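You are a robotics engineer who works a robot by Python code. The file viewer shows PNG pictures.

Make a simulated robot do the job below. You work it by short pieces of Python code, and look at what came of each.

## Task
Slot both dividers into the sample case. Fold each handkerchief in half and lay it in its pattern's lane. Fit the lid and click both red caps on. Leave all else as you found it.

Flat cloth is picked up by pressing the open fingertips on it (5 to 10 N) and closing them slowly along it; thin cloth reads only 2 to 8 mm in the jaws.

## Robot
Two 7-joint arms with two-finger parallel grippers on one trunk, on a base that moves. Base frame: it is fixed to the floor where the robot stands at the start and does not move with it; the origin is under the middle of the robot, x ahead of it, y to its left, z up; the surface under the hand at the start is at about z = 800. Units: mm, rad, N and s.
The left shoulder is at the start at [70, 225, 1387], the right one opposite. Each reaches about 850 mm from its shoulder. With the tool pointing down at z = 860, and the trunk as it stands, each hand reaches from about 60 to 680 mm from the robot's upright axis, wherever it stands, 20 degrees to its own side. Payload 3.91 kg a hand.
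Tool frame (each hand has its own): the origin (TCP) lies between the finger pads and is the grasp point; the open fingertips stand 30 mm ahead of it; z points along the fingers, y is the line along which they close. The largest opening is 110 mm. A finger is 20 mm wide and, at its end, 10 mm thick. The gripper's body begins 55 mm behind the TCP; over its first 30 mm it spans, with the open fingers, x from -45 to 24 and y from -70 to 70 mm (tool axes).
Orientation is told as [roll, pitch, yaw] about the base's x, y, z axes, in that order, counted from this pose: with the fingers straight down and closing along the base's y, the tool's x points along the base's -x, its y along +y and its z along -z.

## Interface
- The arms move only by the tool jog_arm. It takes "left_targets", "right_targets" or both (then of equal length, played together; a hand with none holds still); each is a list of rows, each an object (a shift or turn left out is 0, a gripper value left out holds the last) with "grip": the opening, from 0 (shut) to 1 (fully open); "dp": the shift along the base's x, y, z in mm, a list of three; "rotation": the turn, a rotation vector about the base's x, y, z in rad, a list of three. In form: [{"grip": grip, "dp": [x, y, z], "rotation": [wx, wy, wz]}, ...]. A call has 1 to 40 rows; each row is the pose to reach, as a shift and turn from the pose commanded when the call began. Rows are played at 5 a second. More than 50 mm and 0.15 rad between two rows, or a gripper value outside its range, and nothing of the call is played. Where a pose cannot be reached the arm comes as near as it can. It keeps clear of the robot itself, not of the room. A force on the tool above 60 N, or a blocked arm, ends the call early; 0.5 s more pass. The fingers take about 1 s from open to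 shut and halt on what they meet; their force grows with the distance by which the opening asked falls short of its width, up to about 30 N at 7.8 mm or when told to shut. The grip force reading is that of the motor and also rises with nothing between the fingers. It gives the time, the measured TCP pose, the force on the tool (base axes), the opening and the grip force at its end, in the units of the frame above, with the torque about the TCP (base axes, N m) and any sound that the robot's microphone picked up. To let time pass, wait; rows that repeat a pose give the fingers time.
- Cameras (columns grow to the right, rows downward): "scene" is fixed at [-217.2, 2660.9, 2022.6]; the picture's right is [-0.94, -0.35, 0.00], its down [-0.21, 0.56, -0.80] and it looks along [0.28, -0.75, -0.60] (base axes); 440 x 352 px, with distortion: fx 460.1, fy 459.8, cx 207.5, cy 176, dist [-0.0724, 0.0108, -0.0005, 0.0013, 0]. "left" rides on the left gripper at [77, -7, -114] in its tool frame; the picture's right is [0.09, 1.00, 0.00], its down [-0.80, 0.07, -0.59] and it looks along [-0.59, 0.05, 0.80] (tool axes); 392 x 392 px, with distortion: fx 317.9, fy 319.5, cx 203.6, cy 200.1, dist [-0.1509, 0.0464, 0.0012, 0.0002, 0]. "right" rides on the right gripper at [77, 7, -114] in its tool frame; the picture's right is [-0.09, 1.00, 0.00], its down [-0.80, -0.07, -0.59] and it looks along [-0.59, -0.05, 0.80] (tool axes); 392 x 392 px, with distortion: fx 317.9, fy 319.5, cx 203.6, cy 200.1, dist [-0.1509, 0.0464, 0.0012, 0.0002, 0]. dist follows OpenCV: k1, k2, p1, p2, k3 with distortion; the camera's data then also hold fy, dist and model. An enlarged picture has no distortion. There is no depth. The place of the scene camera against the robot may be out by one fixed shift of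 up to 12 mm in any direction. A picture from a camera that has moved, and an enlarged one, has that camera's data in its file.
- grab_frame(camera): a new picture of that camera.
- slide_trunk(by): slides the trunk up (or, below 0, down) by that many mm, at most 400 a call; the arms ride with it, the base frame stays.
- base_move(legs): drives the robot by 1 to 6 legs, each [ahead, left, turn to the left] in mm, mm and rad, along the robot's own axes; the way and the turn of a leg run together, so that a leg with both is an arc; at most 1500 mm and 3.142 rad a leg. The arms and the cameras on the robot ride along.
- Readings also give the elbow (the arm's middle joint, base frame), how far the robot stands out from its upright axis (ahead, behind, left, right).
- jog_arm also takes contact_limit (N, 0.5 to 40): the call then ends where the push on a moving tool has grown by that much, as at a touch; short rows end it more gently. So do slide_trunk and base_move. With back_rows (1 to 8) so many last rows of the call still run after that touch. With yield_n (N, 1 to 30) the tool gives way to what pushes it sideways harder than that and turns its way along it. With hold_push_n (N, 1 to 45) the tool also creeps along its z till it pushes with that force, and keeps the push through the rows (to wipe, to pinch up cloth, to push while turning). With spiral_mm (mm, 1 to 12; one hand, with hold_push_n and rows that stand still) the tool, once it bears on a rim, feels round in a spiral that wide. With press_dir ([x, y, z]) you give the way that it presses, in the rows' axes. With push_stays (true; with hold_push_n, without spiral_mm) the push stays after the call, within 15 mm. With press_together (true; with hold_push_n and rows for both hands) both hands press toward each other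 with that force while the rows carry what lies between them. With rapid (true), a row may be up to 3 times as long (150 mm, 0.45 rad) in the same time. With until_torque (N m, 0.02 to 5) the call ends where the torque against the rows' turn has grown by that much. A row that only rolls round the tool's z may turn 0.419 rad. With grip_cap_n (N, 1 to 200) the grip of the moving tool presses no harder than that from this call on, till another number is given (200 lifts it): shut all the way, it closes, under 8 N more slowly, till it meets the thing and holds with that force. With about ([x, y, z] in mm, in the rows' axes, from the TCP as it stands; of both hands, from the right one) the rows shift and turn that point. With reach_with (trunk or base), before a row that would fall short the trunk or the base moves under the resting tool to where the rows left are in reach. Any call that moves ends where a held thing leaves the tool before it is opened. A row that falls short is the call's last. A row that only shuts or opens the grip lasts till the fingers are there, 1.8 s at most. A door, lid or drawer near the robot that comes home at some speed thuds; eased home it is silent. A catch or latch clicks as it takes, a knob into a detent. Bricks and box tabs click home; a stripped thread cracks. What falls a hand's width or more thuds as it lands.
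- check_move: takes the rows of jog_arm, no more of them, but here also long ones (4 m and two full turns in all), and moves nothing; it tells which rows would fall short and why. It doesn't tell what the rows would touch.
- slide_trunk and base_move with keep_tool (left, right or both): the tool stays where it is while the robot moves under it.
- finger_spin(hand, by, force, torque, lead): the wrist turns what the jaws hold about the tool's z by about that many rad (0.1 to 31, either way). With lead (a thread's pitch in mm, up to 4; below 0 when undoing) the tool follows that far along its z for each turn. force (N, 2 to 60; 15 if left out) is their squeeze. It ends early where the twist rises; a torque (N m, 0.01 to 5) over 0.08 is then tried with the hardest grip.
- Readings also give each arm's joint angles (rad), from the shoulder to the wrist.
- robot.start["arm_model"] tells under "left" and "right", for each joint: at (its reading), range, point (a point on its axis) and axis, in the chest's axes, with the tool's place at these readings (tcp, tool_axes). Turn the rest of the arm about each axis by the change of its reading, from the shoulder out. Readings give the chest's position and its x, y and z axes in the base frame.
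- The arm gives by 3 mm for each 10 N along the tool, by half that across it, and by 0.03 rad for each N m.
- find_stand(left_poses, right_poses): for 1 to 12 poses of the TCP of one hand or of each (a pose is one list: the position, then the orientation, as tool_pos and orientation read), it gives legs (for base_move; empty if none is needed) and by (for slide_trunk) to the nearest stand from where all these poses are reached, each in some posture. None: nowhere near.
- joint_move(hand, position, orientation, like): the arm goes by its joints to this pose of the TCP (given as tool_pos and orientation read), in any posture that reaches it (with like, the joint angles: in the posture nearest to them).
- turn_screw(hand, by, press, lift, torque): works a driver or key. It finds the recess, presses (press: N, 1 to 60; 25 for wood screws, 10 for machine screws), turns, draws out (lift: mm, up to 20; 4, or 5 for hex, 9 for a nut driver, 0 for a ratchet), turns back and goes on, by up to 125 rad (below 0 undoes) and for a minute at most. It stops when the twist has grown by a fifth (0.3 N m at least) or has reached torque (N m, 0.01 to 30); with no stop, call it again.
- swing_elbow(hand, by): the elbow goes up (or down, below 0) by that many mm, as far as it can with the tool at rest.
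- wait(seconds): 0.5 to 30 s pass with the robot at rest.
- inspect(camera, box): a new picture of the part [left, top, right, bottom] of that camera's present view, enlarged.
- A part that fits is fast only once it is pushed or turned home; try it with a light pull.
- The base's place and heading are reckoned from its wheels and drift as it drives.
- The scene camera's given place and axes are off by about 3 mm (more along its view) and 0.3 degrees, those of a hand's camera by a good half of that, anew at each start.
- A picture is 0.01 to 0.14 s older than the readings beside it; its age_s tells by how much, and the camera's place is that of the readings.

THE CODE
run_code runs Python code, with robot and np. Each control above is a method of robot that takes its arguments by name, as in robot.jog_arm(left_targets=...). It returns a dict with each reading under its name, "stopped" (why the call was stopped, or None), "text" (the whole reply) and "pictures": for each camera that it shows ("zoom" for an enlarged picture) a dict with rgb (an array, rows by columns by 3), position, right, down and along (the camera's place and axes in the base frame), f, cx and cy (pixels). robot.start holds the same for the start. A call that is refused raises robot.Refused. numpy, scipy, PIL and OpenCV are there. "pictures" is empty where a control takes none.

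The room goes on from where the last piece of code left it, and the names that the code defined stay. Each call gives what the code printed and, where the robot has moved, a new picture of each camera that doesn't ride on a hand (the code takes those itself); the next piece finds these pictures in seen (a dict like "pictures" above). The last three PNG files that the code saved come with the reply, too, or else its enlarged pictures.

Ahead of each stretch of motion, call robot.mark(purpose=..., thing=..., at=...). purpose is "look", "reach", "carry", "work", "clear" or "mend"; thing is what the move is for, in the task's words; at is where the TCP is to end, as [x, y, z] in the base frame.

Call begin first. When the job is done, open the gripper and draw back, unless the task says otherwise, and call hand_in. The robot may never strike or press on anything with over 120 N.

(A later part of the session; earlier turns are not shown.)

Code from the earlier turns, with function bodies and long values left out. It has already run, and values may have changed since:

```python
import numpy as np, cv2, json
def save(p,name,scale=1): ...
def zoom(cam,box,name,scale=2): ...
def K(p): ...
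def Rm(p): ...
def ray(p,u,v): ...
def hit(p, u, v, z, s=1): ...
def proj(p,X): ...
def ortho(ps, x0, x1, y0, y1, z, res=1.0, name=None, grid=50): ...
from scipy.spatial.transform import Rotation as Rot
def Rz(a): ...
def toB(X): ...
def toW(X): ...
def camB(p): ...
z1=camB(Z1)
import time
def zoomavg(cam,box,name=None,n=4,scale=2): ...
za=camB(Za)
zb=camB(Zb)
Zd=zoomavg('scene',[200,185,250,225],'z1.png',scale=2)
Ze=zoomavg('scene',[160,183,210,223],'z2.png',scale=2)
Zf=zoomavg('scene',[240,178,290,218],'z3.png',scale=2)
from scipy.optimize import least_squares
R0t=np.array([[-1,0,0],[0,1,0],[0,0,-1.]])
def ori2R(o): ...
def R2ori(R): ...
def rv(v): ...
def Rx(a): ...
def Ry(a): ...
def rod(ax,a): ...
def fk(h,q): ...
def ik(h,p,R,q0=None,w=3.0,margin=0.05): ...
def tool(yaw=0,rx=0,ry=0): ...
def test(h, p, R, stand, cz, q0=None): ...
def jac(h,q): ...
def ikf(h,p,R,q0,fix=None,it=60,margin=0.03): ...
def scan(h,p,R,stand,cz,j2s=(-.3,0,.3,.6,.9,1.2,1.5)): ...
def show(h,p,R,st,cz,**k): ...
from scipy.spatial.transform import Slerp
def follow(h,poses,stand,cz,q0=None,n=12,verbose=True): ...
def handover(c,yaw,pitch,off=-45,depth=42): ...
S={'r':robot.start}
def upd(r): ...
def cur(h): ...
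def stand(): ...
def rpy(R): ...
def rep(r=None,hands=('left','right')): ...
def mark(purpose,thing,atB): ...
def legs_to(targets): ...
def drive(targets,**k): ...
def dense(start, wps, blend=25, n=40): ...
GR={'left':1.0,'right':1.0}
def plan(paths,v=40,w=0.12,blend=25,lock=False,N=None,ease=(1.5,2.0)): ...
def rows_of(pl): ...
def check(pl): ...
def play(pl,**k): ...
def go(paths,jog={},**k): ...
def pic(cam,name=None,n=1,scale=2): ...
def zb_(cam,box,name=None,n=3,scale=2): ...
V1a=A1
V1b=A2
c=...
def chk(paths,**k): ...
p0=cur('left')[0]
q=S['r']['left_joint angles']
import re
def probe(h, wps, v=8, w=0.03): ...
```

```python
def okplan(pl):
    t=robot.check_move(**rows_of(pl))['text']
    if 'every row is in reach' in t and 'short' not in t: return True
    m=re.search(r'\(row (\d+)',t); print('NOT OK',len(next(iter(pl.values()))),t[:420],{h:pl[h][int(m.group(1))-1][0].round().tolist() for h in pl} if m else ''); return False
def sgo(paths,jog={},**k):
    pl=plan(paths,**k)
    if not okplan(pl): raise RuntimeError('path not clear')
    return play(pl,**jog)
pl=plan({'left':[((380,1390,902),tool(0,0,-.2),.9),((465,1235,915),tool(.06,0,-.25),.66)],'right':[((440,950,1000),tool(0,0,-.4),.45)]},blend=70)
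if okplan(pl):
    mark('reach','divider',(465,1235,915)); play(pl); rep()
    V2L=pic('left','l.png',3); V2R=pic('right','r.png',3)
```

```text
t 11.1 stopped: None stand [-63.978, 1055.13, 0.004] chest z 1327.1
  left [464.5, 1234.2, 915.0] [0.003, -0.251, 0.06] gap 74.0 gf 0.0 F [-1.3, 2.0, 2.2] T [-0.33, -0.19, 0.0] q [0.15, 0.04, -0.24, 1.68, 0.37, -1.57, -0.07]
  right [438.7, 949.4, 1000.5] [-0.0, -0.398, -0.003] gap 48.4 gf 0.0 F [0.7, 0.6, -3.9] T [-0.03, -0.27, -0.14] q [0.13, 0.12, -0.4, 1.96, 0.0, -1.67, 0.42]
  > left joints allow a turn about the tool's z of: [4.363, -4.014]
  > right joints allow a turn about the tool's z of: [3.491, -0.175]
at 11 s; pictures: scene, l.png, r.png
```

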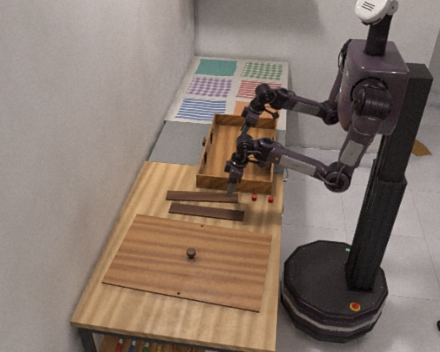

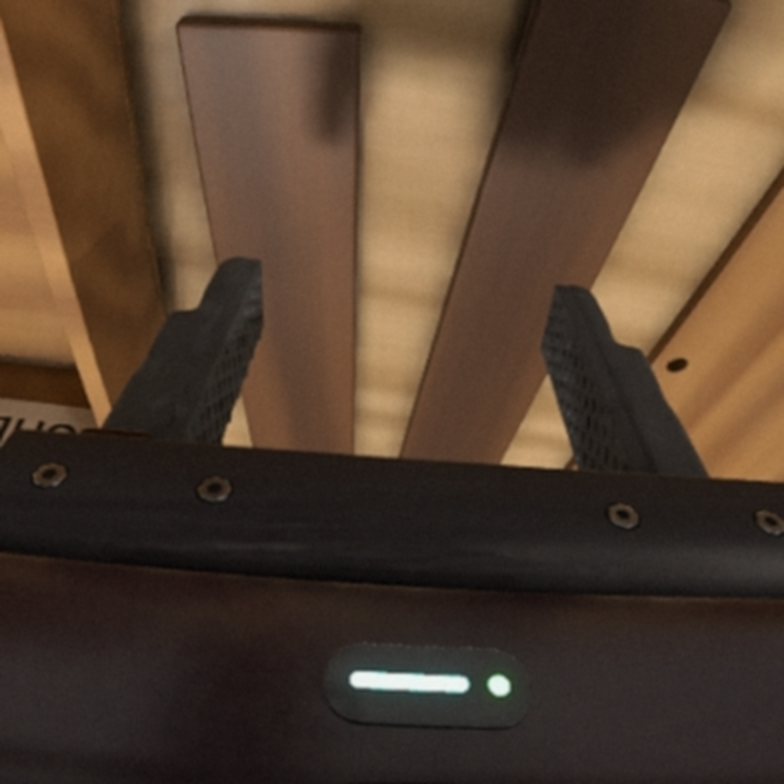

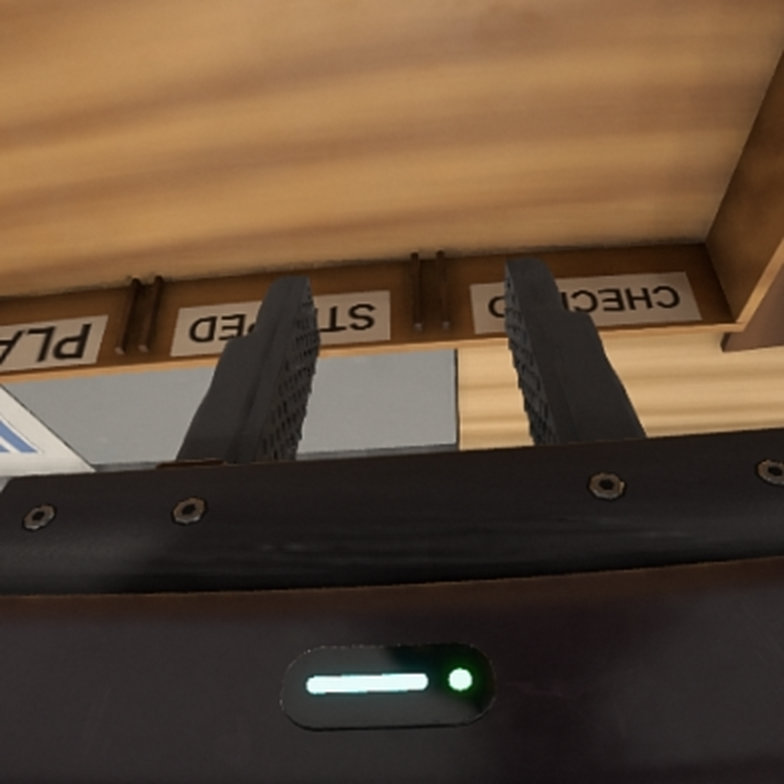

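```python
B1=zb_('right',[183,113,248,178],'z1.png')
B2=zb_('right',[38,125,103,190],'z2.png')
B3=zb_('right',[327,113,392,178],'z3.png')
```

```text
at 11 s; pictures: z1.png, z2.png, z3.png
```

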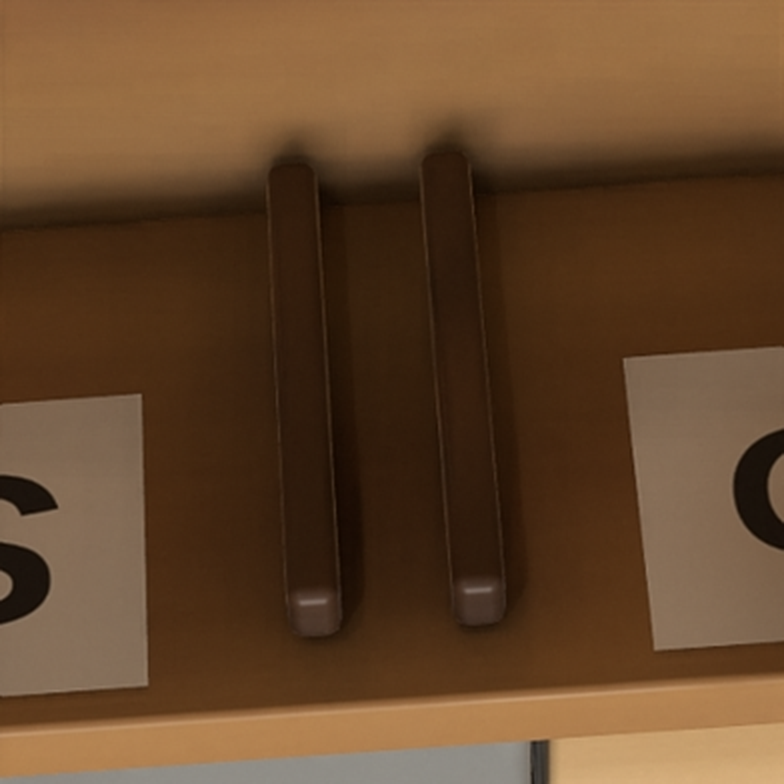

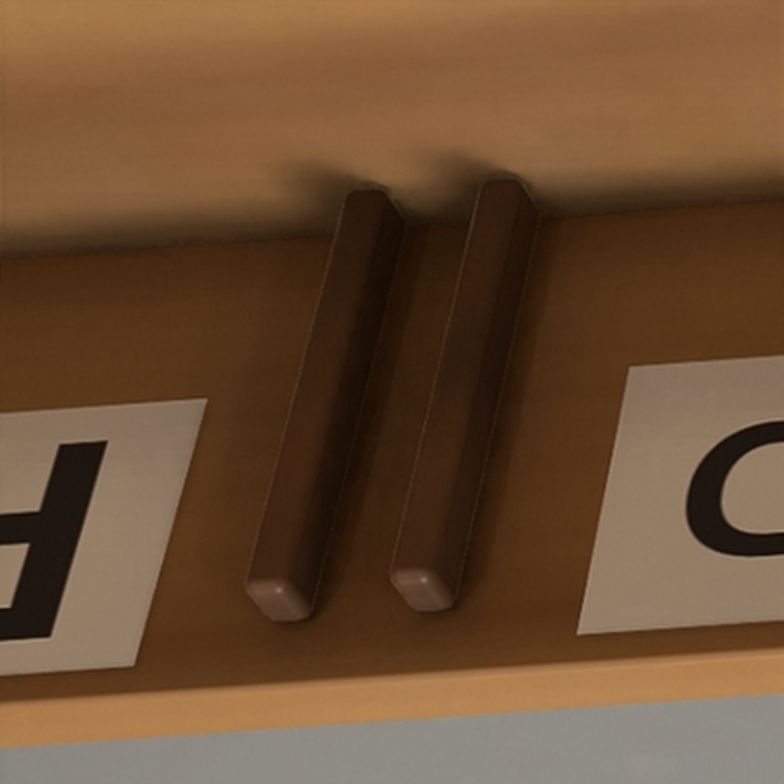

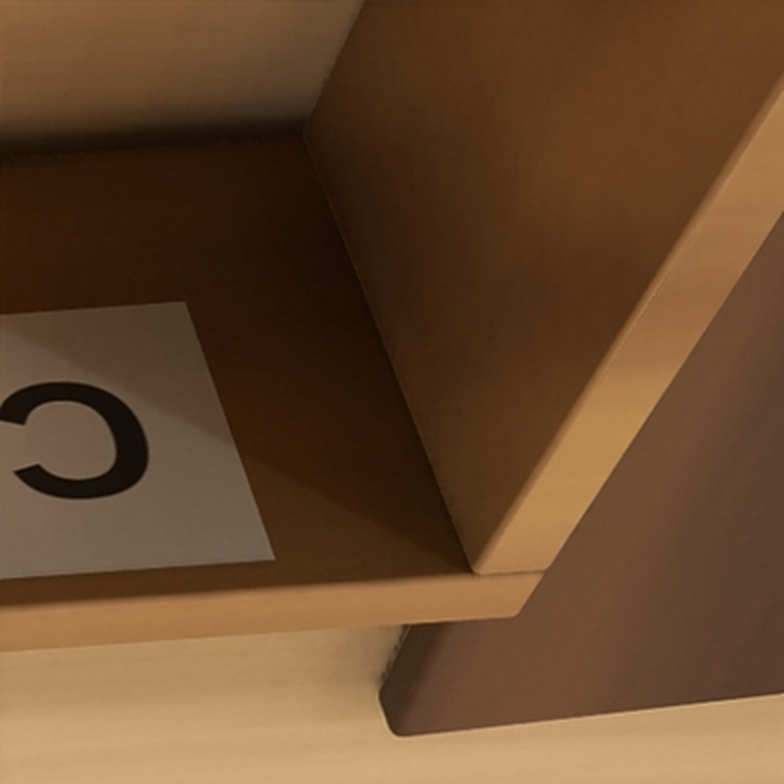

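```python
C1=zb_('left',[80,0,190,110],'z1.png')
C2=zb_('left',[70,110,200,240],'z2.png')
ortho([V2L],380,700,1100,1420,808,.4,'o1.png',20)
```

```text
at 11 s; pictures: z1.png, z2.png, o1.png
```

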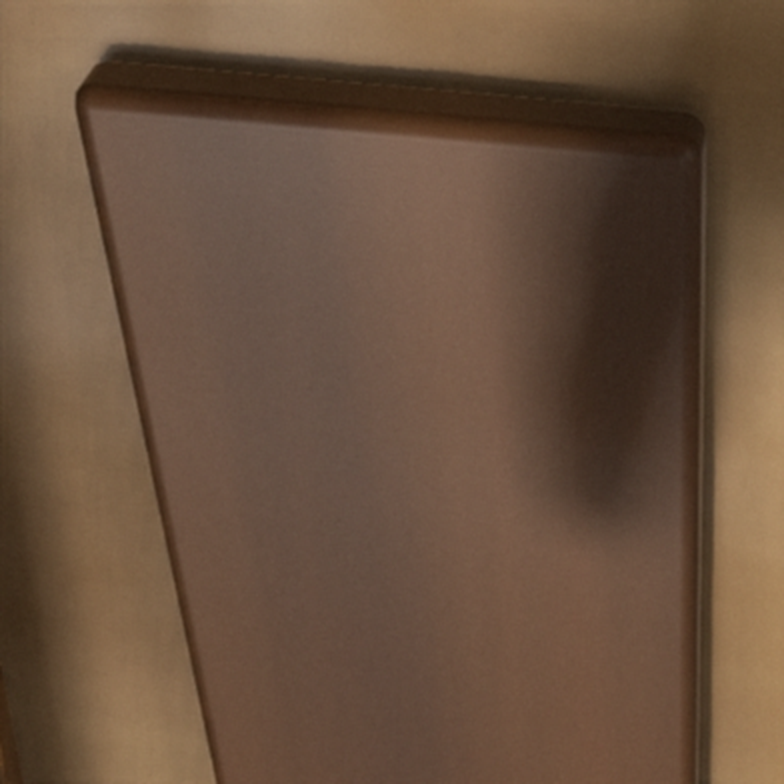

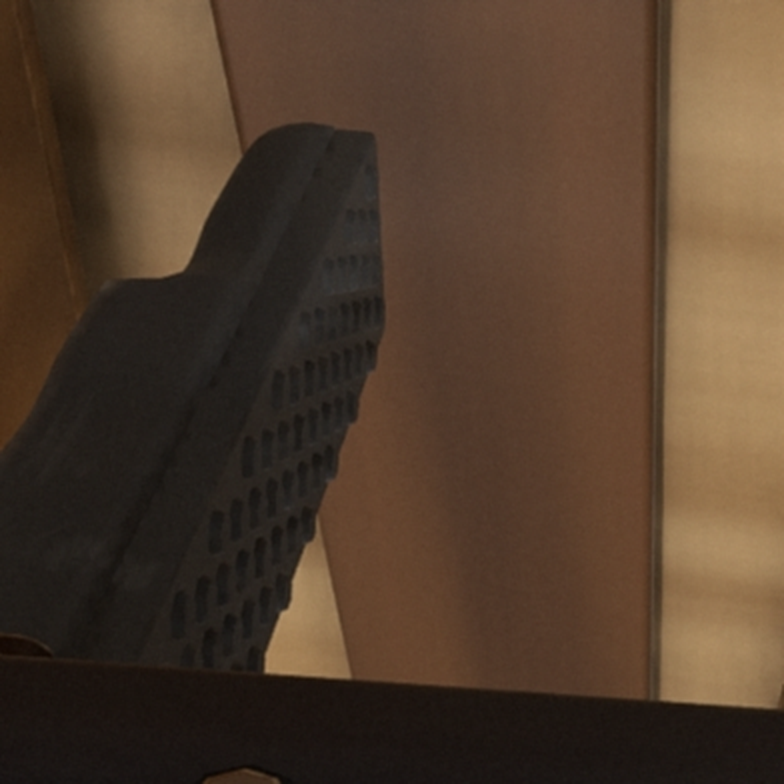

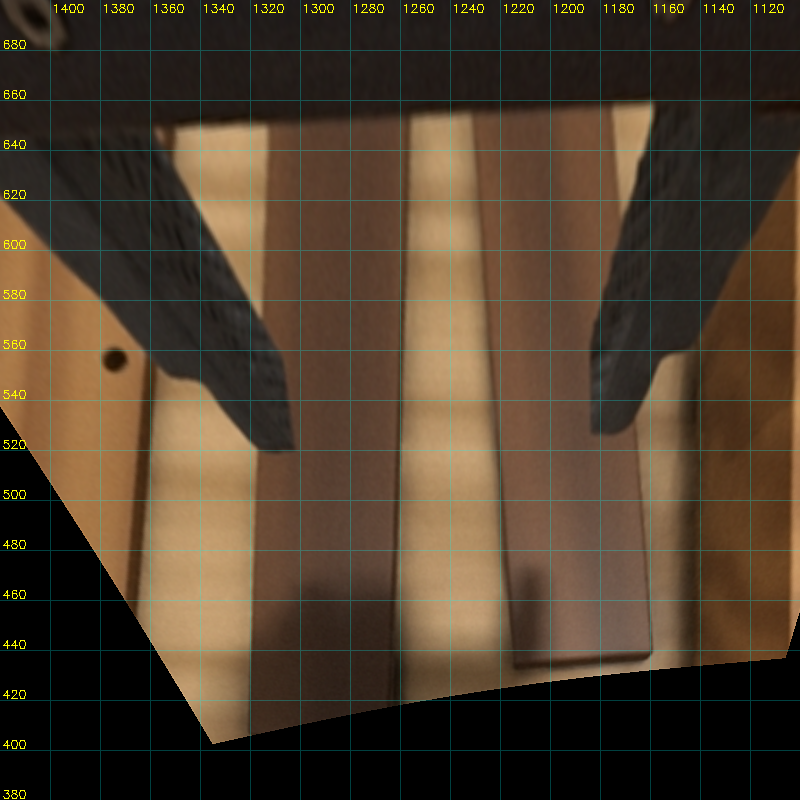

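```python
def corr(p,c):
    q=dict(p); M=Rm(p).T   # columns: cam axes
    q['position']=np.array(p['position'])+M@np.array(c[:3]); M2=M@rv(np.array(c[3:6]))
    q['right'],q['down'],q['along']=M2.T; return q
zf=camB(Zf); ze=camB(Ze); zd=camB(Zd)
names=['cx','cy','yaw','Lh','Wh','t','z0','H','fz','zr','rd','sy','rp','d1x','d1y','d1a','d2x','d2y','d2a','dL','dW','dT']
init=dict(cx=460,cy=868,yaw=0,Lh=270,Wh=160,t=8,z0=800,H=68,fz=6,zr=62,rd=8,sy=89,rp=15,d1x=585,d1y=1200,d1a=.09,d2x=551,d2y=1288,d2a=-.015,dL=300,dW=56,dT=8)
def CP(m,x,y,z): return np.array([m['cx'],m['cy'],m['z0']])+Rz(m['yaw'])@[x,y,z]
def DP(m,i,sx,sy,top=1,inset=0): return np.array([m[f'd{i}x'],m[f'd{i}y'],m['z0']])+Rz(m[f'd{i}a'])@[sx*(m['dL']/2-inset),sy*(m['dW']/2-inset),m['dT']*top]
railtop=lambda sx,sl,k:(lambda m:CP(m,sx*(m['Wh']-m['t']-m['rd']/2),sl*m['sy']+k*m['rp']/2,m['zr']))
railend=lambda sx,sl,k:(lambda m:CP(m,sx*(m['Wh']-m['t']-m['rd']),sl*m['sy']+k*m['rp']/2,m['zr']-.5))
railbot=lambda sx,sl,k:(lambda m:CP(m,sx*(m['Wh']-m['t']-m['rd']),sl*m['sy']+k*m['rp']/2,m['fz']+.5))
otop=lambda sx,sy:(lambda m:CP(m,sx*m['Wh'],sy*m['Lh'],m['H']))
obot=lambda sx,sy:(lambda m:CP(m,sx*m['Wh'],sy*m['Lh'],0))
itop=lambda sx,sy:(lambda m:CP(m,sx*(m['Wh']-m['t']),sy*(m['Lh']-m['t']),m['H']))
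ibot=lambda sx,sy:(lambda m:CP(m,sx*(m['Wh']-m['t']),sy*(m['Lh']-m['t']),m['fz']))
dv=lambda i,sx,sy,top=1:(lambda m:DP(m,i,sx,sy,top))
OB=[ # camera key, picture, u, v, point, sigma(px displayed)
('r',V1a,270,405,railend(-1,1,-1),4),('r',V1a,475,391,railend(-1,1,1),4),
('r',V1b,308,427,otop(-1,1),3),('r',V1b,107,267,obot(-1,1),3),('r',V1b,203,529,itop(-1,1),3),
('r',B1,314,612,railtop(1,1,-1),3),('r',B1,479,602,railtop(1,1,1),3),('r',B1,291,163,railbot(1,1,-1),3),('r',B1,444,153,railbot(1,1,1),3),
('r',B2,279,599,railtop(1,-1,-1),3),('r',B2,423,589,railtop(1,-1,1),3),('r',B2,366,189,railbot(1,-1,-1),3),('r',B2,501,179,railbot(1,-1,1),3),
('r',B3,474,572,itop(1,1),3),('r',B3,519,616,otop(1,1),3),('r',B3,305,133,ibot(1,1),3),('r',B3,392,738,dv(1,1,-1),5),
('s',za,383,177,railtop(1,-1,-1),2),('s',za,375,205,railtop(1,-1,1),2),('s',za,281,529,railtop(1,1,-1),2),('s',za,271,561,railtop(1,1,1),2),
('s',zb,408,129,railtop(-1,-1,-1),2),('s',zb,406,157,railtop(-1,-1,1),2),('s',zb,377,493,railtop(-1,1,-1),2),('s',zb,375,525,railtop(-1,1,1),2),
('s',z1,99,517,otop(1,1),2),('s',z1,692,99,otop(-1,-1),2),('s',z1,234,63,otop(1,-1),2),
('s',zf,564,71,otop(-1,1),2),('s',zf,542,298,obot(-1,1),2),('s',zf,532,47,itop(-1,1),2),('s',ze,639,84,obot(1,1),2),
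('s',ze,133,128,dv(1,1,-1),3),('s',ze,102,273,dv(1,1,1),3),('s',ze,102,302,dv(1,1,1,0),3),('s',ze,207,343,dv(2,1,-1),3),('s',ze,150,497,dv(2,1,1),3),('s',ze,150,526,dv(2,1,1,0),3),
('s',zd,673,147,dv(1,-1,-1),3),('s',zd,669,294,dv(1,-1,1),3),('s',zd,668,324,dv(1,-1,1,0),3),('s',zd,781,457,dv(2,-1,-1),3),('s',zd,753,617,dv(2,-1,1),3),('s',zd,752,646,dv(2,-1,1,0),3),
('l',C1,74,92,dv(1,-1,-1),6),('l',C1,706,143,dv(1,-1,1),6),
]
# edge points: (cam,pic,u,v, end a, end b)
LN=[('r',V1a,0,249,otop(-1,-1),otop(-1,1),2),('r',V1a,783,195,otop(-1,-1),otop(-1,1),2),('r',V1a,0,361,itop(-1,-1),itop(-1,1),2),('r',V1a,783,308,itop(-1,-1),itop(-1,1),2),
('r',B1,0,727,itop(1,-1),itop(1,1),3),('r',B1,783,674,itop(1,-1),itop(1,1),3),('r',B1,0,777,otop(1,-1),otop(1,1),2),('r',B1,783,724,otop(1,-1),otop(1,1),2),
('r',B2,0,748,otop(1,-1),otop(1,1),2),('r',B2,783,695,otop(1,-1),otop(1,1),2),('r',B3,783,694,dv(1,1,-1),dv(1,1,1),3),
('l',C1,216,783,dv(1,-1,-1),dv(1,1,-1),4),('l',C2,351,676,dv(1,-1,-1),dv(1,1,-1),4),('l',C2,655,690,dv(1,-1,1),dv(1,1,1),4),
('l',V2L,501,463,dv(2,-1,1),dv(2,1,1),1.5),('l',V2L,729,8,dv(2,-1,1),dv(2,1,1),1.5),('l',V2L,400,456,dv(2,-1,-1,0),dv(2,1,-1,0),2)]
def unpack(x):
    m=dict(zip(names,x)); n=len(names); return m,{'s':x[n:n+6],'l':x[n+6:n+12],'r':x[n+12:n+18]}
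def resid(x):
    m,cc=unpack(x); out=[]
    for k,p,u,v,f,s in OB:
        uv=(proj(corr(p,cc[k]),f(m))[0]+.5)*2-.5; out+=list((uv-[u,v])/s)
    for k,p,u,v,fa,fb,s in LN:
        q=corr(p,cc[k]); r=ray(q,(u+.5)/2-.5,(v+.5)/2-.5); n=np.cross(fa(m)-q['position'],fb(m)-q['position']); n/=np.linalg.norm(n); out.append(r@n*q['f']*2/s)
    out+=list(cc['s']/[25,25,25,.012,.012,.012])
    for k in 'lr': out+=list(cc[k]/[1.5,1.5,1.5,.003,.003,.003])
    return np.array(out)
x0=np.r_[[init[k] for k in names],np.zeros(18)]
sol=least_squares(resid,x0,x_scale='jac',loss='soft_l1'); M,CC=unpack(sol.x)
cov=np.linalg.inv(sol.jac.T@sol.jac); sd=np.sqrt(np.diag(cov))
for k,s_ in zip(names,sd): print(k,round(M[k],4),'+-',round(s_,4))
np.set_printoptions(precision=4,suppress=True); print(CC); np.set_printoptions(precision=2,suppress=True); print(resid(sol.x))
```

```text
cx 456.7705 +- 1.5797
cy 868.4265 +- 1.9473
yaw -0.0104 +- 0.0021
Lh 268.3932 +- 1.5805
Wh 159.8329 +- 0.7097
t 7.8331 +- 0.1448
z0 798.2375 +- 2.2121
H 69.6497 +- 0.6144
fz 6.815 +- 0.6063
zr 61.2581 +- 0.6027
rd 6.8798 +- 0.2113
sy 88.3228 +- 0.6206
rp 15.3983 +- 0.2268
d1x 583.9621 +- 1.7091
d1y 1197.0147 +- 1.5248
d1a 0.0772 +- 0.0033
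d2x 552.078 +- 1.5553
d2y 1289.1349 +- 1.7465
d2a -0.027 +- 0.0034
dL 300.8262 +- 1.4313
dW 56.5109 +- 0.7615
dT 8.0291 +- 0.5417
{'s': array([-17.8134,   3.2078, -15.4926,  -0.0057,   0.0067,   0.0062]), 'l': array([-0.4373, -1.2133, -3.9548,  0.0012,  0.0003,  0.0004]), 'r': array([ 0.6722,  0.3934, -0.1041,  0.001 , -0.001 , -0.0015])}
[-0.16 -0.03 -0.1  -0.23  0.28  0.31 -0.53 -0.84  0.61 -0.39  0.52  0.12
  0.04 -0.45 -0.    0.05 -0.05 -0.55  0.47  0.34  0.19  0.26 -0.31  0.17
 -0.58  0.05 -0.23  1.02  0.47 -0.12 -1.16  0.39 -0.02  0.5  -0.01  0.33
 -0.22  0.74 -0.14 -0.29  0.08  0.12  0.12 -0.49 -0.16  0.42  0.03 -0.86
 -0.43  0.15 -0.44 -0.65  1.25 -0.47  0.24 -0.32  0.5  -0.19 -0.52  0.37
  0.69  0.28 -0.18 -0.49  0.48 -0.08 -0.31  0.97  0.31 -0.06  0.09 -0.41
 -0.23  0.41  0.38 -0.51 -0.08  0.16 -0.16  1.53 -0.27  0.22  0.04 -0.98
  0.04  0.37 -0.16 -0.46 -0.08 -0.3  -1.64 -0.12 -0.57  1.24 -1.92 -0.23
 -0.61  0.09 -0.03  0.78  0.29  1.09 -0.54  0.55  0.45 -1.38  0.76  0.4
 -0.04 -0.71  0.13 -0.62 -0.48  0.56  0.52 -0.29 -0.81 -2.64  0.39  0.08
  0.15  0.45  0.26 -0.07  0.33 -0.33 -0.5 ]
at 11 s; pictures: none, as the robot has not moved
```

```python
def tool_hit(p,h,u,v,axis,val,s=2,pose=None):
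    t,R=pose or cur(h); r=R.T@ray(p,(u+.5)/s-.5,(v+.5)/s-.5); o=R.T@(np.array(p['position'])-t)
    return o+r*(val-o[axis])/r[axis]
for uv in ((375,132),(333,128),(290,125),(240,160),(185,272),(105,282),(60,370),(0,462),(150,660)): print(uv,tool_hit(C2,'left',*uv,0,10))
for uv in ((100,428),(705,476),(557,285),(588,288),(641,349)): print(uv,tool_hit(V2L,'left',*uv,0,10))
for uv in ((310,277),(506,260),(180,463),(647,437)): print('R',uv,tool_hit(V2R,'right',*uv,0,10))
```

```text
(375, 132) [ 10.   -35.6   30.45]
(333, 128) [ 10.   -39.1   30.57]
(290, 125) [ 10.   -42.63  30.47]
(240, 160) [ 10.   -44.97  23.18]
(185, 272) [ 10.   -44.31   4.43]
(105, 282) [ 10.   -49.27   2.12]
(60, 370) [ 10.   -48.6   -9.79]
(0, 462) [ 10.   -48.73 -20.6 ]
(150, 660) [ 10.   -34.9  -37.83]
(100, 428) [ 10.   -49.5  -36.48]
(705, 476) [ 10.    50.32 -38.39]
(557, 285) [10.   37.91 29.66]
(588, 288) [10.   45.98 29.67]
(641, 349) [10.   51.19  1.57]
R (310, 277) [ 10.   -23.74  34.86]
R (506, 260) [10.   26.76 35.42]
R (180, 463) [ 10.   -37.83 -34.82]
R (647, 437) [ 10.    40.92 -36.28]
at 11 s; pictures: none, as the robot has not moved
```

```python
def line(h,p1,n,R=None,g=None):
    p0,R0=cur(h); R=R0 if R is None else R; g=GR[h] if g is None else g
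    SL=Slerp([0,1],Rot.from_matrix([R0,R]))
    return [(p0+(np.array(p1,float)-p0)*t,SL(t).as_matrix(),g) for t in np.linspace(0,1,n+1)[1:]]
gp=DP(M,1,0,0)+Rz(M['d1a'])@[-45,0,0]; gp[1]+=0.3; print(gp)
Rg=tool(.078)
mark('reach','divider',(gp[0],gp[1],830))
sgo({'left':[((gp[0]-5,gp[1],872),tool(.078,0,-.03),.63),((gp[0],gp[1],843),Rg,.63)]},blend=25,v=30); rep(hands=['left'])
V3L=pic('left','l.png',3)
```

```text
[ 539.1  1193.85  806.27]
t 13.4 stopped: None stand [-63.978, 1055.13, 0.004] chest z 1327.1
  left [538.9, 1195.2, 843.3] [-0.002, 0.003, 0.079] gap 71.0 gf 0.1 F [-0.0, -0.1, 1.9] T [-0.04, -0.16, 0.13] q [0.58, -0.13, -0.14, 0.89, 0.29, -1.47, -0.03]
  > left joints allow a turn about the tool's z of: [5.585, -1.222]
at 13 s; pictures: scene, l.png
```

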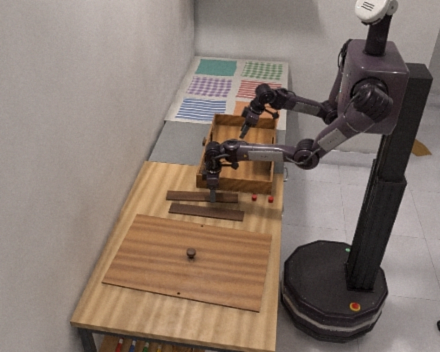

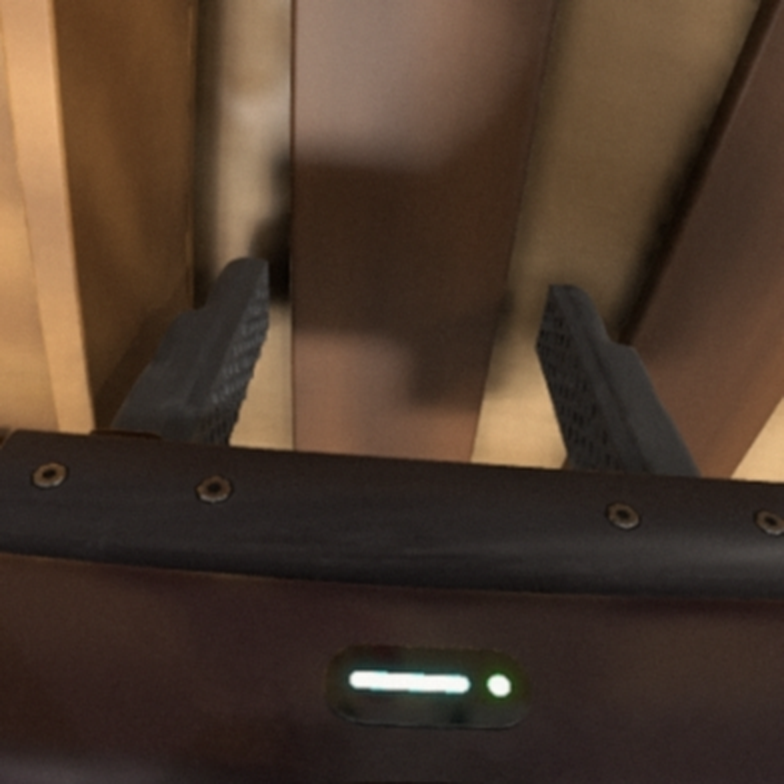

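```python
r=play({'left':line('left',(539,1193.6,824),8,Rg)},contact_limit=6); rep(hands=['left'])
```

```text
t 15.5 stopped: stopped in row 8 (left hand): the force on the tool changed by as much as was asked; the commanded pose now lies on the row's line, as far along as the tool got stand [-63.978, 1055.13, 0.004] chest z 1327.1
  left [539.2, 1193.3, 830.0] [0.0, -0.002, 0.079] gap 68.1 gf 0.0 F [0.3, -0.2, 3.4] T [-0.06, 0.02, 0.09] q [0.59, -0.13, -0.13, 0.84, 0.28, -1.43, -0.02]
  > left joints allow a turn about the tool's z of: [4.538, -1.222]
  > stopped in row 8 (left hand): the force on the tool changed by as much as was asked; the commanded pose now lies on the row's line, as far along as the tool got
at 16 s; pictures: scene
```

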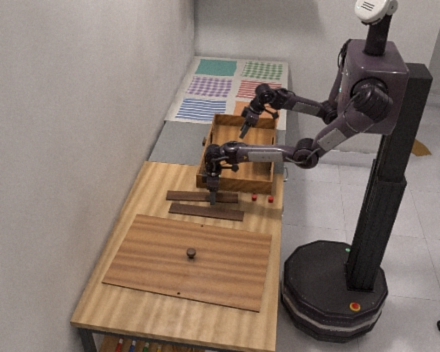

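```python
p=cur('left')[0]
r=play({'left':[(p+[0,0,.6],Rg,0.)]}); rep(hands=['left'])
V4L=pic('left','l.png',3)
def handover(c,yaw,pitch,off=-45,tilt=.3):
    Rh=Rz(yaw)@Ry(-pitch); Rd=Rh@Rx(-np.pi/2); c=np.array(c,float)
    return (c+Rd@[off,0,26.6],Rd@R0t),(c+Rh@[0,0,17],Rh@Ry(-tilt)@R0t),Rh
for c,yw,pt in (((450,1170,965),.9,.15),((440,1150,965),.8,.15),((430,1190,965),1.0,.15),((470,1160,965),.9,.2)):
    HL,HR,Rh=handover(c,yw,pt)
    p=cur('left')[0]
    pl=plan({'left':[(p+[-8,4,85],tool(.078,0,-.1)),HL],'right':[(HR[0]+Rh@[-15,0,65],HR[1],.4)]},blend=45)
    print(c,okplan(pl),len(pl['left']))
    follow('left',[(p+[-8,4,85],tool(.078,0,-.1)),HL],stand(),1327,S['r']['left_joint angles'])
    follow('right',[(HR[0]+Rh@[-15,0,65],HR[1]),HR],stand(),1327,S['r']['right_joint angles'])
```

```text
t 17.5 stopped: None stand [-63.978, 1055.13, 0.004] chest z 1327.1
  left [538.9, 1192.8, 830.3] [0.0, 0.0, 0.075] gap 57.2 gf 29.7 F [0.8, 1.2, 2.4] T [-0.16, 0.12, 0.04] q [0.59, -0.13, -0.13, 0.84, 0.28, -1.43, -0.02]
  > left joints allow a turn about the tool's z of: [4.538, -1.222]
NOT OK 18 right hand would fall short: row 10, 11, 12, 13, 14, 15, 16, 17, 18 (row 10: the arm would meet the robot's body; short by 6.0 mm and 0.035 rad; the last pose is in reach with the trunk moved by -100.0 mm; with reach_with the robot looks for a place from which the rows are in reach) {'left': [465.0, 1174.0, 937.0], 'right': [436.0, 1063.0, 1025.0]}
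(450, 1170, 965) False 18
left [ 531. 1197.  915.] [ 0.49 -0.07 -0.23  1.21  0.34 -1.62 -0.03] err 0.2 [ 161. 1254. 1074.]
left [ 402. 1152.  958.] [-0.21 -0.37  0.52  1.66 -1.22 -0.11  1.09] err 0.1 [ -40. 1179. 1047.]
right [ 433. 1149. 1044.] [ 0.25 -0.36 -0.39  1.68 -0.31 -1.66 -0.16] err 0.0 [  91.  942. 1062.]
right [ 448. 1168.  982.] [ 0.28 -0.31 -0.43  1.5  -0.28 -1.47 -0.13] err 0.1 [  99.  928. 1060.]
NOT OK 18 right hand would fall short: row 11, 12, 13, 14, 15, 16, 17, 18 (row 11: the arm would meet the robot's body; short by 9.0 mm and 0.035 rad; the last pose is in reach with the trunk moved by -100.0 mm; with reach_with the robot looks for a place from which the rows are in reach) {'left': [450.0, 1162.0, 940.0], 'right': [428.0, 1064.0, 1028.0]}
(440, 1150, 965) False 18
left [ 531. 1197.  915.] [ 0.49 -0.07 -0.23  1.21  0.34 -1.62 -0.03] err 0.2 [ 161. 1254. 1074.]
left [ 390. 1137.  958.] [-0.18 -0.37  0.54  1.64 -1.34 -0.15  1.1 ] err 0.1 [ -32. 1180. 1046.]
right [ 421. 1131. 1044.] [ 0.21 -0.29 -0.44  1.78 -0.27 -1.67 -0.08] err 0.0 [  80.  924. 1052.]
right [ 438. 1148.  982.] [ 0.23 -0.24 -0.47  1.6  -0.25 -1.48 -0.05] err 0.1 [  87.  911. 1050.]
NOT OK 18 right hand would fall short: row 9, 10, 11, 12, 13, 14, 15, 16, 17, 18 (row 9: the arm would meet the robot's body; short by 11.0 mm and 0.052 rad; the last pose is in reach with the trunk moved by -100.0 mm; with reach_with the robot looks for a place from which the rows are in reach) {'left': [467.0, 1184.0, 934.0], 'right': [427.0, 1060.0, 1022.0]}
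(430, 1190, 965) False 18
left [ 531. 1197.  915.] [ 0.49 -0.07 -0.23  1.21  0.34 -1.62 -0.03] err 0.2 [ 161. 1254. 1074.]
left [ 384. 1167.  958.] [-0.34 -0.37  0.46  1.76 -1.11 -0.02  1.1 ] err 0.1 [ -74. 1178. 1055.]
right [ 415. 1167. 1044.] [ 0.22 -0.37 -0.47  1.7  -0.14 -1.67 -0.35] err 0.2 [  82.  947. 1062.]
right [ 429. 1188.  982.] [ 0.23 -0.35 -0.48  1.51 -0.13 -1.48 -0.35] err 0.1 [  85.  941. 1060.]
NOT OK 18 right hand would fall short: row 13, 14, 15, 16, 17, 18 (row 13: the arm would meet the robot's body; short by 12.0 mm and 0.052 rad; the last pose is in reach with the trunk moved by -100.0 mm; with reach_with the robot looks for a place from which the rows are in reach) {'left': [453.0, 1157.0, 945.0], 'right': [448.0, 1090.0, 1032.0]}
(470, 1160, 965) False 18
left [ 531. 1197.  915.] [ 0.49 -0.07 -0.23  1.21  0.34 -1.62 -0.03] err 0.2 [ 161. 1254. 1074.]
left [ 422. 1142.  956.] [-0.16 -0.37  0.5   1.6  -1.19 -0.12  1.02] err 0.1 [ -25. 1179. 1045.]
right [ 451. 1136. 1042.] [ 0.25 -0.37 -0.32  1.68 -0.33 -1.61 -0.22] err 0.1 [  91.  944. 1063.]
right [ 468. 1157.  982.] [ 0.28 -0.32 -0.36  1.48 -0.29 -1.41 -0.19] err 0.1 [ 101.  930. 1061.]
at 18 s; pictures: scene, l.png
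```

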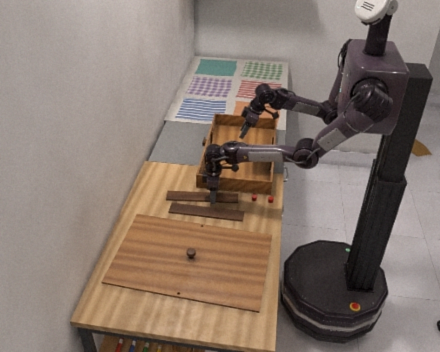

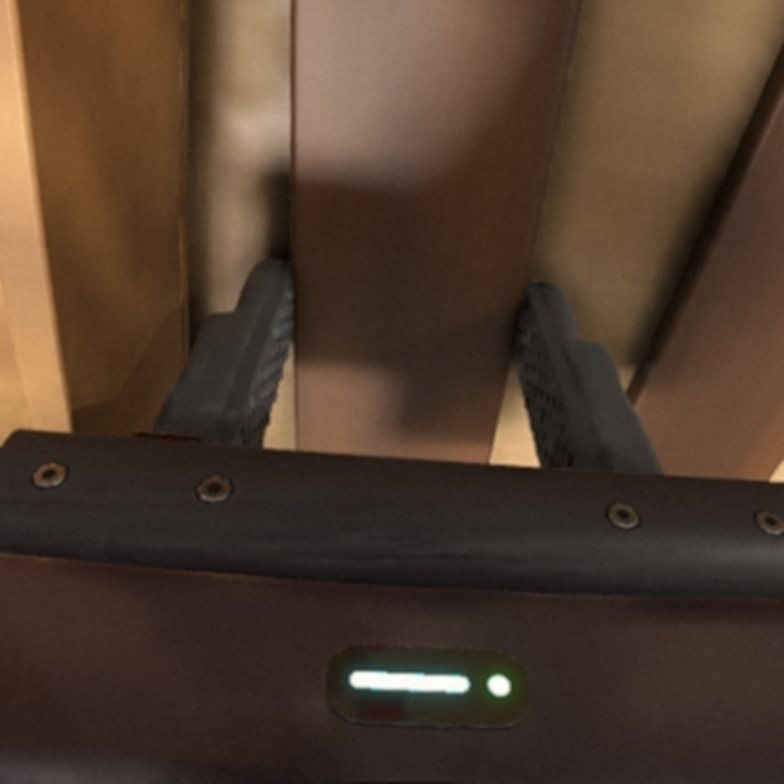

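```python
def boxpts(lo,hi,step=8):
    ax=[np.linspace(a,b,max(2,int(np.ceil((b-a)/step))+1)) for a,b in zip(lo,hi)]
    P=np.stack(np.meshgrid(*ax,indexing='ij'),-1).reshape(-1,3)
    m=np.zeros(len(P),bool)
    for k in range(3): m|=(P[:,k]==lo[k])|(P[:,k]==hi[k])
    return P[m]
def hand_boxes(g,h='left'):
    a=g*55; sy=-7 if h=='left' else 7
    return [((-10,a,-55),(10,a+14,30)),((-10,-a-14,-55),(10,-a,30)),((-45,-70,-85),(24,70,-55)),((-60,-72,-135),(40,72,-85)),((-48,-48,-235),(48,48,-135)),((60,sy-22,-150),(112,sy+22,-100))]
def hand_pts(p,R,g,h='left'): return np.vstack([boxpts(a,b) for a,b in hand_boxes(g,h)])@R.T+p
def box_dist(P,boxes,p=np.zeros(3),R=np.eye(3)):
    Q=(P-p)@R; d=1e9
    for a,b in boxes:
        a=np.array(a);b=np.array(b); e=np.maximum(a-Q,Q-b); dd=np.linalg.norm(np.maximum(e,0),axis=1)+np.minimum(e.max(1),0); d=min(d,dd.min())
    return d
def case_boxes(m,div=()):
    W,L,H=m['Wh'],m['Lh'],m['H']
    B=[((-W,-L,0),(-W+8,L,H)),((W-8,-L,0),(W,L,H)),((-W,-L,0),(W,-L+8,H)),((-W,L-8,0),(W,L,H)),((-W,-L,0),(W,L,6)),((-W-18,-12,40),(-W,12,H+24)),((W,-12,40),(W+18,12,H+24))]
    for s in div: B.append(((-W,s*m['sy']-4,0),(W,s*m['sy']+4,65)))
    return B
def case_dist(P,m,div=()): return box_dist(P,case_boxes(m,div),np.array([m['cx'],m['cy'],800]),Rz(m['yaw']))
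DIVP=boxpts((-150,-29,-4),(150,29,4))
def div_in_left(p,R,off=-45): 
    Rd=R@R0t.T; return DIVP@Rd.T+(p-Rd@[off,0,26.6])
def pad(pl,h,before=0,after=0):
    p0,R0=cur(h); pl[h]=[(p0,R0,GR[h])]*before+pl[h]+[pl[h][-1]]*after
def equalize(pl):
    n=max(len(v) for v in pl.values())
    for h in pl: pl[h]=pl[h]+[pl[h][-1]]*(n-len(pl[h]))
    return pl
def handplan(c,yw,pt,up=57):
    HL,HR,Rh=handover(c,yw,pt); p,R=cur('left')
    pl=plan({'left':[(p+[-8,6,95],R@Ry(-.12) if False else Rz(rpy(R)[2])@Ry(-.12)@R0t),HL]},blend=45)
    pl.update(plan({'right':[(HR[0]+Rh@[-15,0,up],HR[1],.4)]},N=len(pl['left'])+2)); equalize(pl)
    d1=[];d2=[];d3=[];d4=[]
    for a,b in zip(pl['left'],pl['right']):
        D=div_in_left(a[0],a[1]); HLp=hand_pts(a[0],a[1],.53)
        d1.append(case_dist(D,M)); d2.append(box_dist(D,hand_boxes(b[2],'right'),b[0],b[1])); d3.append(case_dist(HLp,M)); d4.append(box_dist(HLp,hand_boxes(b[2],'right'),b[0],b[1]))
    print(c,yw,pt,okplan(pl),len(pl['left'])); print('  div-case',np.round(d1)); print('  div-right',np.round(d2)); print('  left-case',np.round(d3)); print('  left-right',np.round(d4))
    return pl,HL,HR,Rh
for c,yw,pt in (((470,1170,960),.9,.3),((470,1190,960),.95,.35),((460,1200,955),1.05,.3)):
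    pl,HL,HR,Rh=handplan(c,yw,pt)
    follow('left',[x[:2] for x in pl['left'][4::5]]+[HL],stand(),1327,S['r']['left_joint angles'])
```

```text
NOT OK 20 right hand would fall short: row 13, 14, 15, 16, 17, 18, 19, 20 (row 13: the arm would meet the robot's body; short by 11.0 mm and 0.052 rad; the last pose is in reach with the trunk moved by -100.0 mm; with reach_with the robot looks for a place from which the rows are in reach) {'left': [454.0, 1166.0, 941.0], 'right': [445.0, 1078.0, 1018.0]}
(470, 1170, 960) 0.9 0.3 False 20
  div-case [20. 22. 21. 14. 10. 10.  9.  5.  1. -2. -4.  1.  9. 17. 25. 33. 38. 40.
 40. 40.]
  div-right [224. 200. 174. 157. 142. 127. 113.  99.  87.  75.  65.  56.  47.  38.
  30.  23.  18.  18.  21.  22.]
  left-case [14. 16. 19. 26. 33. 39. 44. 49. 55. 49. 44. 40. 35. 31. 29. 29. 32. 33.
 33. 33.]
  left-right [124. 111.  84.  77.  73.  71.  69.  67.  60.  53.  49.  38.  28.  19.
  11.   6.   3.  11.  16.  18.]
left [ 512. 1190.  925.] [ 0.32 -0.18 -0.06  1.46  0.31 -1.53 -0.09] err 0.0 [ 114. 1226. 1054.]
left [ 477. 1176.  936.] [ 0.14 -0.37  0.49  1.65 -1.06 -1.12  0.82] err 0.2 [  60. 1180. 1050.]
left [ 438. 1159.  944.] [-0.07 -0.37  0.56  1.63 -1.21 -0.41  0.92] err 0.1 [  -0. 1180. 1044.]
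left [ 422. 1153.  947.] [-0.12 -0.37  0.56  1.55 -1.23 -0.13  0.89] err 0.1 [ -15. 1180. 1044.]
left [ 422. 1153.  947.] [-0.12 -0.37  0.56  1.55 -1.23 -0.13  0.89] err 0.1 [ -15. 1180. 1044.]
NOT OK 20 right hand would fall short: row 12, 13, 14, 15, 16, 17, 18, 19, 20 (row 12: the arm would meet the robot's body; short by 9.0 mm and 0.035 rad; the last pose is in reach with the trunk moved by -100.0 mm; with reach_with the robot looks for a place from which the rows are in reach) {'left': [462.0, 1181.0, 938.0], 'right': [444.0, 1078.0, 1015.0]}
(470, 1190, 960) 0.95 0.35 False 20
  div-case [20. 22. 22. 16. 10.  9.  8.  5.  1. -2. -2. -4. -1.  6. 13. 21. 27. 29.
 29. 29.]
  div-right [223. 199. 173. 157. 142. 128. 114. 101.  89.  79.  68.  59.  51.  42.
  33.  25.  20.  19.  22.  22.]
  left-case [14. 16. 20. 26. 32. 39. 44. 49. 54. 58. 53. 50. 47. 43. 40. 36. 30. 29.
 29. 29.]
  left-right [123. 110.  84.  76.  72.  70.  68.  66.  57.  51.  46.  40.  30.  22.
  14.   8.   4.  11.  16.  18.]
left [ 512. 1193.  924.] [ 0.31 -0.17 -0.06  1.46  0.31 -1.52 -0.09] err 0.0 [ 112. 1228. 1052.]
left [ 478. 1185.  935.] [ 0.12 -0.37  0.49  1.67 -1.   -1.11  0.76] err 0.2 [  54. 1179. 1049.]
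left [ 439. 1175.  942.] [-0.08 -0.37  0.58  1.64 -1.18 -0.39  0.87] err 0.1 [  -4. 1181. 1044.]
left [ 424. 1171.  945.] [-0.13 -0.37  0.59  1.56 -1.22 -0.11  0.84] err 0.1 [ -17. 1181. 1044.]
left [ 424. 1171.  945.] [-0.13 -0.37  0.59  1.56 -1.22 -0.11  0.84] err 0.1 [ -17. 1181. 1044.]
NOT OK 20 right hand would fall short: row 11, 12, 13, 14, 15, 16, 17, 18, 19, 20 (row 11: the arm would meet the robot's body; short by 11.0 mm and 0.052 rad; the last pose is in reach with the trunk moved by -100.0 mm; with reach_with the robot looks for a place from which the rows are in reach) {'left': [465.0, 1186.0, 935.0], 'right': [441.0, 1072.0, 1012.0]}
(460, 1200, 955) 1.05 0.3 False 20
  div-case [20. 22. 22. 16.  9.  8.  6.  3.  0. -2. -3. -2. -1.  5. 13. 20. 26. 28.
 28. 28.]
  div-right [223. 197. 171. 155. 140. 125. 111.  99.  87.  77.  67.  59.  50.  41.
  33.  25.  20.  19.  22.  22.]
  left-case [14. 16. 21. 26. 33. 39. 45. 49. 54. 59. 55. 51. 48. 46. 42. 36. 33. 33.
 33. 33.]
  left-right [123. 109.  82.  75.  70.  66.  64.  62.  53.  46.  41.  37.  28.  20.
  12.   7.   3.  10.  16.  18.]
left [ 511. 1194.  924.] [ 0.3  -0.17 -0.06  1.47  0.32 -1.52 -0.08] err 0.0 [ 109. 1228. 1051.]
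left [ 473. 1187.  933.] [ 0.06 -0.37  0.45  1.71 -0.91 -1.07  0.75] err 0.1 [  39. 1179. 1047.]
left [ 432. 1179.  939.] [-0.18 -0.37  0.5   1.71 -1.06 -0.32  0.9 ] err 0.1 [ -30. 1179. 1046.]
left [ 416. 1176.  942.] [-0.24 -0.37  0.5   1.63 -1.07 -0.03  0.89] err 0.1 [ -46. 1179. 1048.]
left [ 416. 1176.  942.] [-0.24 -0.37  0.5   1.63 -1.07 -0.03  0.89] err 0.1 [ -46. 1179. 1048.]
at 18 s; pictures: scene
```

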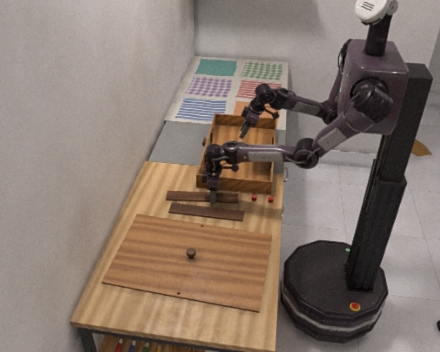

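```python
def quick(h,wps):
    t=robot.check_move(**rows_of({h:[(np.array(p,float),R,GR[h]) for p,R in wps]}))['text']
    if 'every row is in reach' in t: return 'ok'
    m=re.search(r'\(row (\d+): ([^;]*)',t); return m.group(1)+':'+m.group(2)[:22]
p,R=cur('left'); W1=(p+[-10,6,115],tool(.078,0,-.2))
t0=time.time()
for cx in (460,520):
  for cy in (1050,1100):
    for yw in (.3,.5,.7):
      for pt in (.1,.3):
        HL,HR,Rh=handover((cx,cy,975),yw,pt)
        print(cx,cy,yw,pt,quick('left',[W1,HL,(HL[0]-60*HL[1][:,2],HL[1])]),'|',quick('right',[(HR[0]+Rh@[-15,0,57],HR[1]),HR]))
print(time.time()-t0)
```

```text
460 1050 0.3 0.1 ok | ok
460 1050 0.3 0.3 ok | ok
460 1050 0.5 0.1 ok | 1:the arm would meet the
460 1050 0.5 0.3 ok | ok
460 1050 0.7 0.1 ok | 1:the arm would meet the
460 1050 0.7 0.3 ok | 1:the arm would meet the
460 1100 0.3 0.1 ok | 2:the arm would meet the
460 1100 0.3 0.3 ok | ok
460 1100 0.5 0.1 ok | 1:the arm would meet the
460 1100 0.5 0.3 ok | ok
460 1100 0.7 0.1 ok | 1:the arm would meet the
460 1100 0.7 0.3 ok | 1:the arm would meet the
520 1050 0.3 0.1 ok | ok
520 1050 0.3 0.3 ok | ok
520 1050 0.5 0.1 ok | 1:the arm would meet the
520 1050 0.5 0.3 ok | ok
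520 1050 0.7 0.1 ok | 1:the arm would meet the
520 1050 0.7 0.3 ok | 1:the arm would meet the
520 1100 0.3 0.1 ok | ok
520 1100 0.3 0.3 ok | ok
520 1100 0.5 0.1 ok | 1:the arm would meet the
520 1100 0.5 0.3 ok | ok
520 1100 0.7 0.1 ok | 1:the arm would meet the
520 1100 0.7 0.3 ok | 1:the arm would meet the
8.701228857040405
at 18 s; pictures: scene
```

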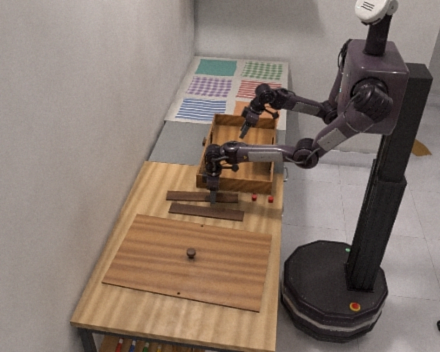

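```python
def handplan(c,yw,pt,up=57,lift=118):
    HL,HR,Rh=handover(c,yw,pt); p,R=cur('left')
    pl=plan({'left':[(p+[-10,4,lift],Rz(rpy(R)[2])@Ry(-.2)@R0t),HL]},blend=40)
    pl.update(plan({'right':[(HR[0]+Rh@[-15,-14,up+3],HR[1],.4),(HR[0]+Rh@[-15,0,up],HR[1],.4)]},N=len(pl['left'])+1)); equalize(pl)
    d1=[];d2=[];d3=[];d4=[]
    for a,b in zip(pl['left'],pl['right']):
        D=div_in_left(a[0],a[1]); HLp=hand_pts(a[0],a[1],.53)
        d1.append(case_dist(D,M)); d2.append(box_dist(D,hand_boxes(b[2],'right'),b[0],b[1])); d3.append(case_dist(HLp,M)); d4.append(box_dist(HLp,hand_boxes(b[2],'right'),b[0],b[1]))
    print(c,yw,pt,okplan(pl),len(pl['left'])); print('  div-case',np.round(d1)); print('  div-right',np.round(d2)); print('  left-case',np.round(d3)); print('  left-right',np.round(d4))
    return pl,HL,HR,Rh
np.set_printoptions(linewidth=200)
g2=DP(M,2,0,0)+Rz(M['d2a'])@[-45,0,0]
for c,yw,pt in (((490,1100,975),.3,.25),((490,1120,970),.3,.25)):
    pl,HL,HR,Rh=handplan(c,yw,pt)
    pl2={'left':pl['left']+[pl['left'][-1]]*2,'right':pl['right']+[(HR[0]+Rh@[-7,0,28],HR[1],.4),(HR[0],HR[1],.1)]}
    print(okplan(pl2))
    W1=(cur('left')[0]+[-10,4,118],tool(.078,0,-.2))
    print(quick('left',[W1,HL,(HL[0]-60*HL[1][:,2],HL[1]),((g2[0]-15,g2[1],920),tool(-.027,0,-.25)),((g2[0],g2[1],830),tool(-.027))]))
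    print(quick('right',[(HR[0]+Rh@[-15,0,57],HR[1]),HR,((457,780,930),tool(0,0,-.3)),((457,780,850),tool(0,0,-.3)),((457,957,930),tool(0,0,-.3)),((457,957,850),tool(0,0,-.3))]))
```

```text
NOT OK 19 left hand would fall short: row 7, 8, 9, 10, 11, 12, 13, 14, 15, 16, 17, 18, 19 (row 7: the arm would meet the robot's body; short by 8.0 mm and 0.105 rad; another posture of the arm reaches the last pose; with reach_with the robot looks for a place from which the rows are in reach) {'left': [506.0, 1175.0, 952.0], 'right': [448.0, 1000.0, 1018.0]}
(490, 1100, 975) 0.3 0.25 False 19
  div-case [19. 21. 22. 25. 29. 32. 33. 30. 24. 18. 19. 24. 33. 43. 53. 64. 64. 64. 64.]
  div-right [225. 203. 181. 158. 143. 128. 113.  98.  84.  71.  58.  47.  38.  31.  26.  20.  19.  21.  22.]
  left-case [13. 15. 22. 43. 51. 57. 63. 61. 54. 47. 40. 36. 37. 40. 46. 48. 37. 33. 33.]
  left-right [123. 111.  89.  71.  74.  74.  73.  70.  67.  60.  47.  34.  24.  16.  10.  10.  17.  18.  18.]
NOT OK 21 left hand would fall short: row 7, 8, 9, 10, 11, 12, 13, 14, 15, 16, 17, 18, 19, 20, 21 (row 7: the arm would meet the robot's body; short by 8.0 mm and 0.105 rad; another posture of the arm reaches the last pose; with reach_with the robot looks for a place from which the rows are in reach) {'left': [506.0, 1175.0, 952.0], 'right': [448.0, 1000.0, 1018.0]}
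False
ok
2:the arm would meet the
NOT OK 19 left hand would fall short: row 7, 8, 9, 10, 11, 12, 13, 14, 15, 16, 17, 18, 19 (row 7: the arm would meet the robot's body; short by 7.0 mm and 0.122 rad; another posture of the arm reaches the last pose; with reach_with the robot looks for a place from which the rows are in reach) {'left': [506.0, 1180.0, 950.0], 'right': [448.0, 1007.0, 1016.0]}
(490, 1120, 970) 0.3 0.25 False 19
  div-case [19. 21. 22. 26. 28. 32. 33. 31. 27. 21. 16. 17. 23. 30. 38. 48. 55. 57. 57.]
  div-right [224. 202. 178. 155. 140. 125. 110.  96.  82.  69.  57.  46.  37.  30.  25.  20.  19.  21.  22.]
  left-case [13. 15. 22. 42. 50. 56. 62. 65. 57. 51. 44. 38. 34. 35. 38. 43. 45. 45. 45.]
  left-right [123. 109.  87.  69.  71.  72.  70.  68.  65.  59.  46.  34.  23.  15.   9.  10.  17.  18.  18.]
NOT OK 21 left hand would fall short: row 7, 8, 9, 10, 11, 12, 13, 14, 15, 16, 17, 18, 19, 20, 21 (row 7: the arm would meet the robot's body; short by 7.0 mm and 0.122 rad; another posture of the arm reaches the last pose; with reach_with the robot looks for a place from which the rows are in reach) {'left': [506.0, 1180.0, 950.0], 'right': [448.0, 1007.0, 1016.0]}
False
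ok
1:the arm would meet the
at 18 s; pictures: scene
```

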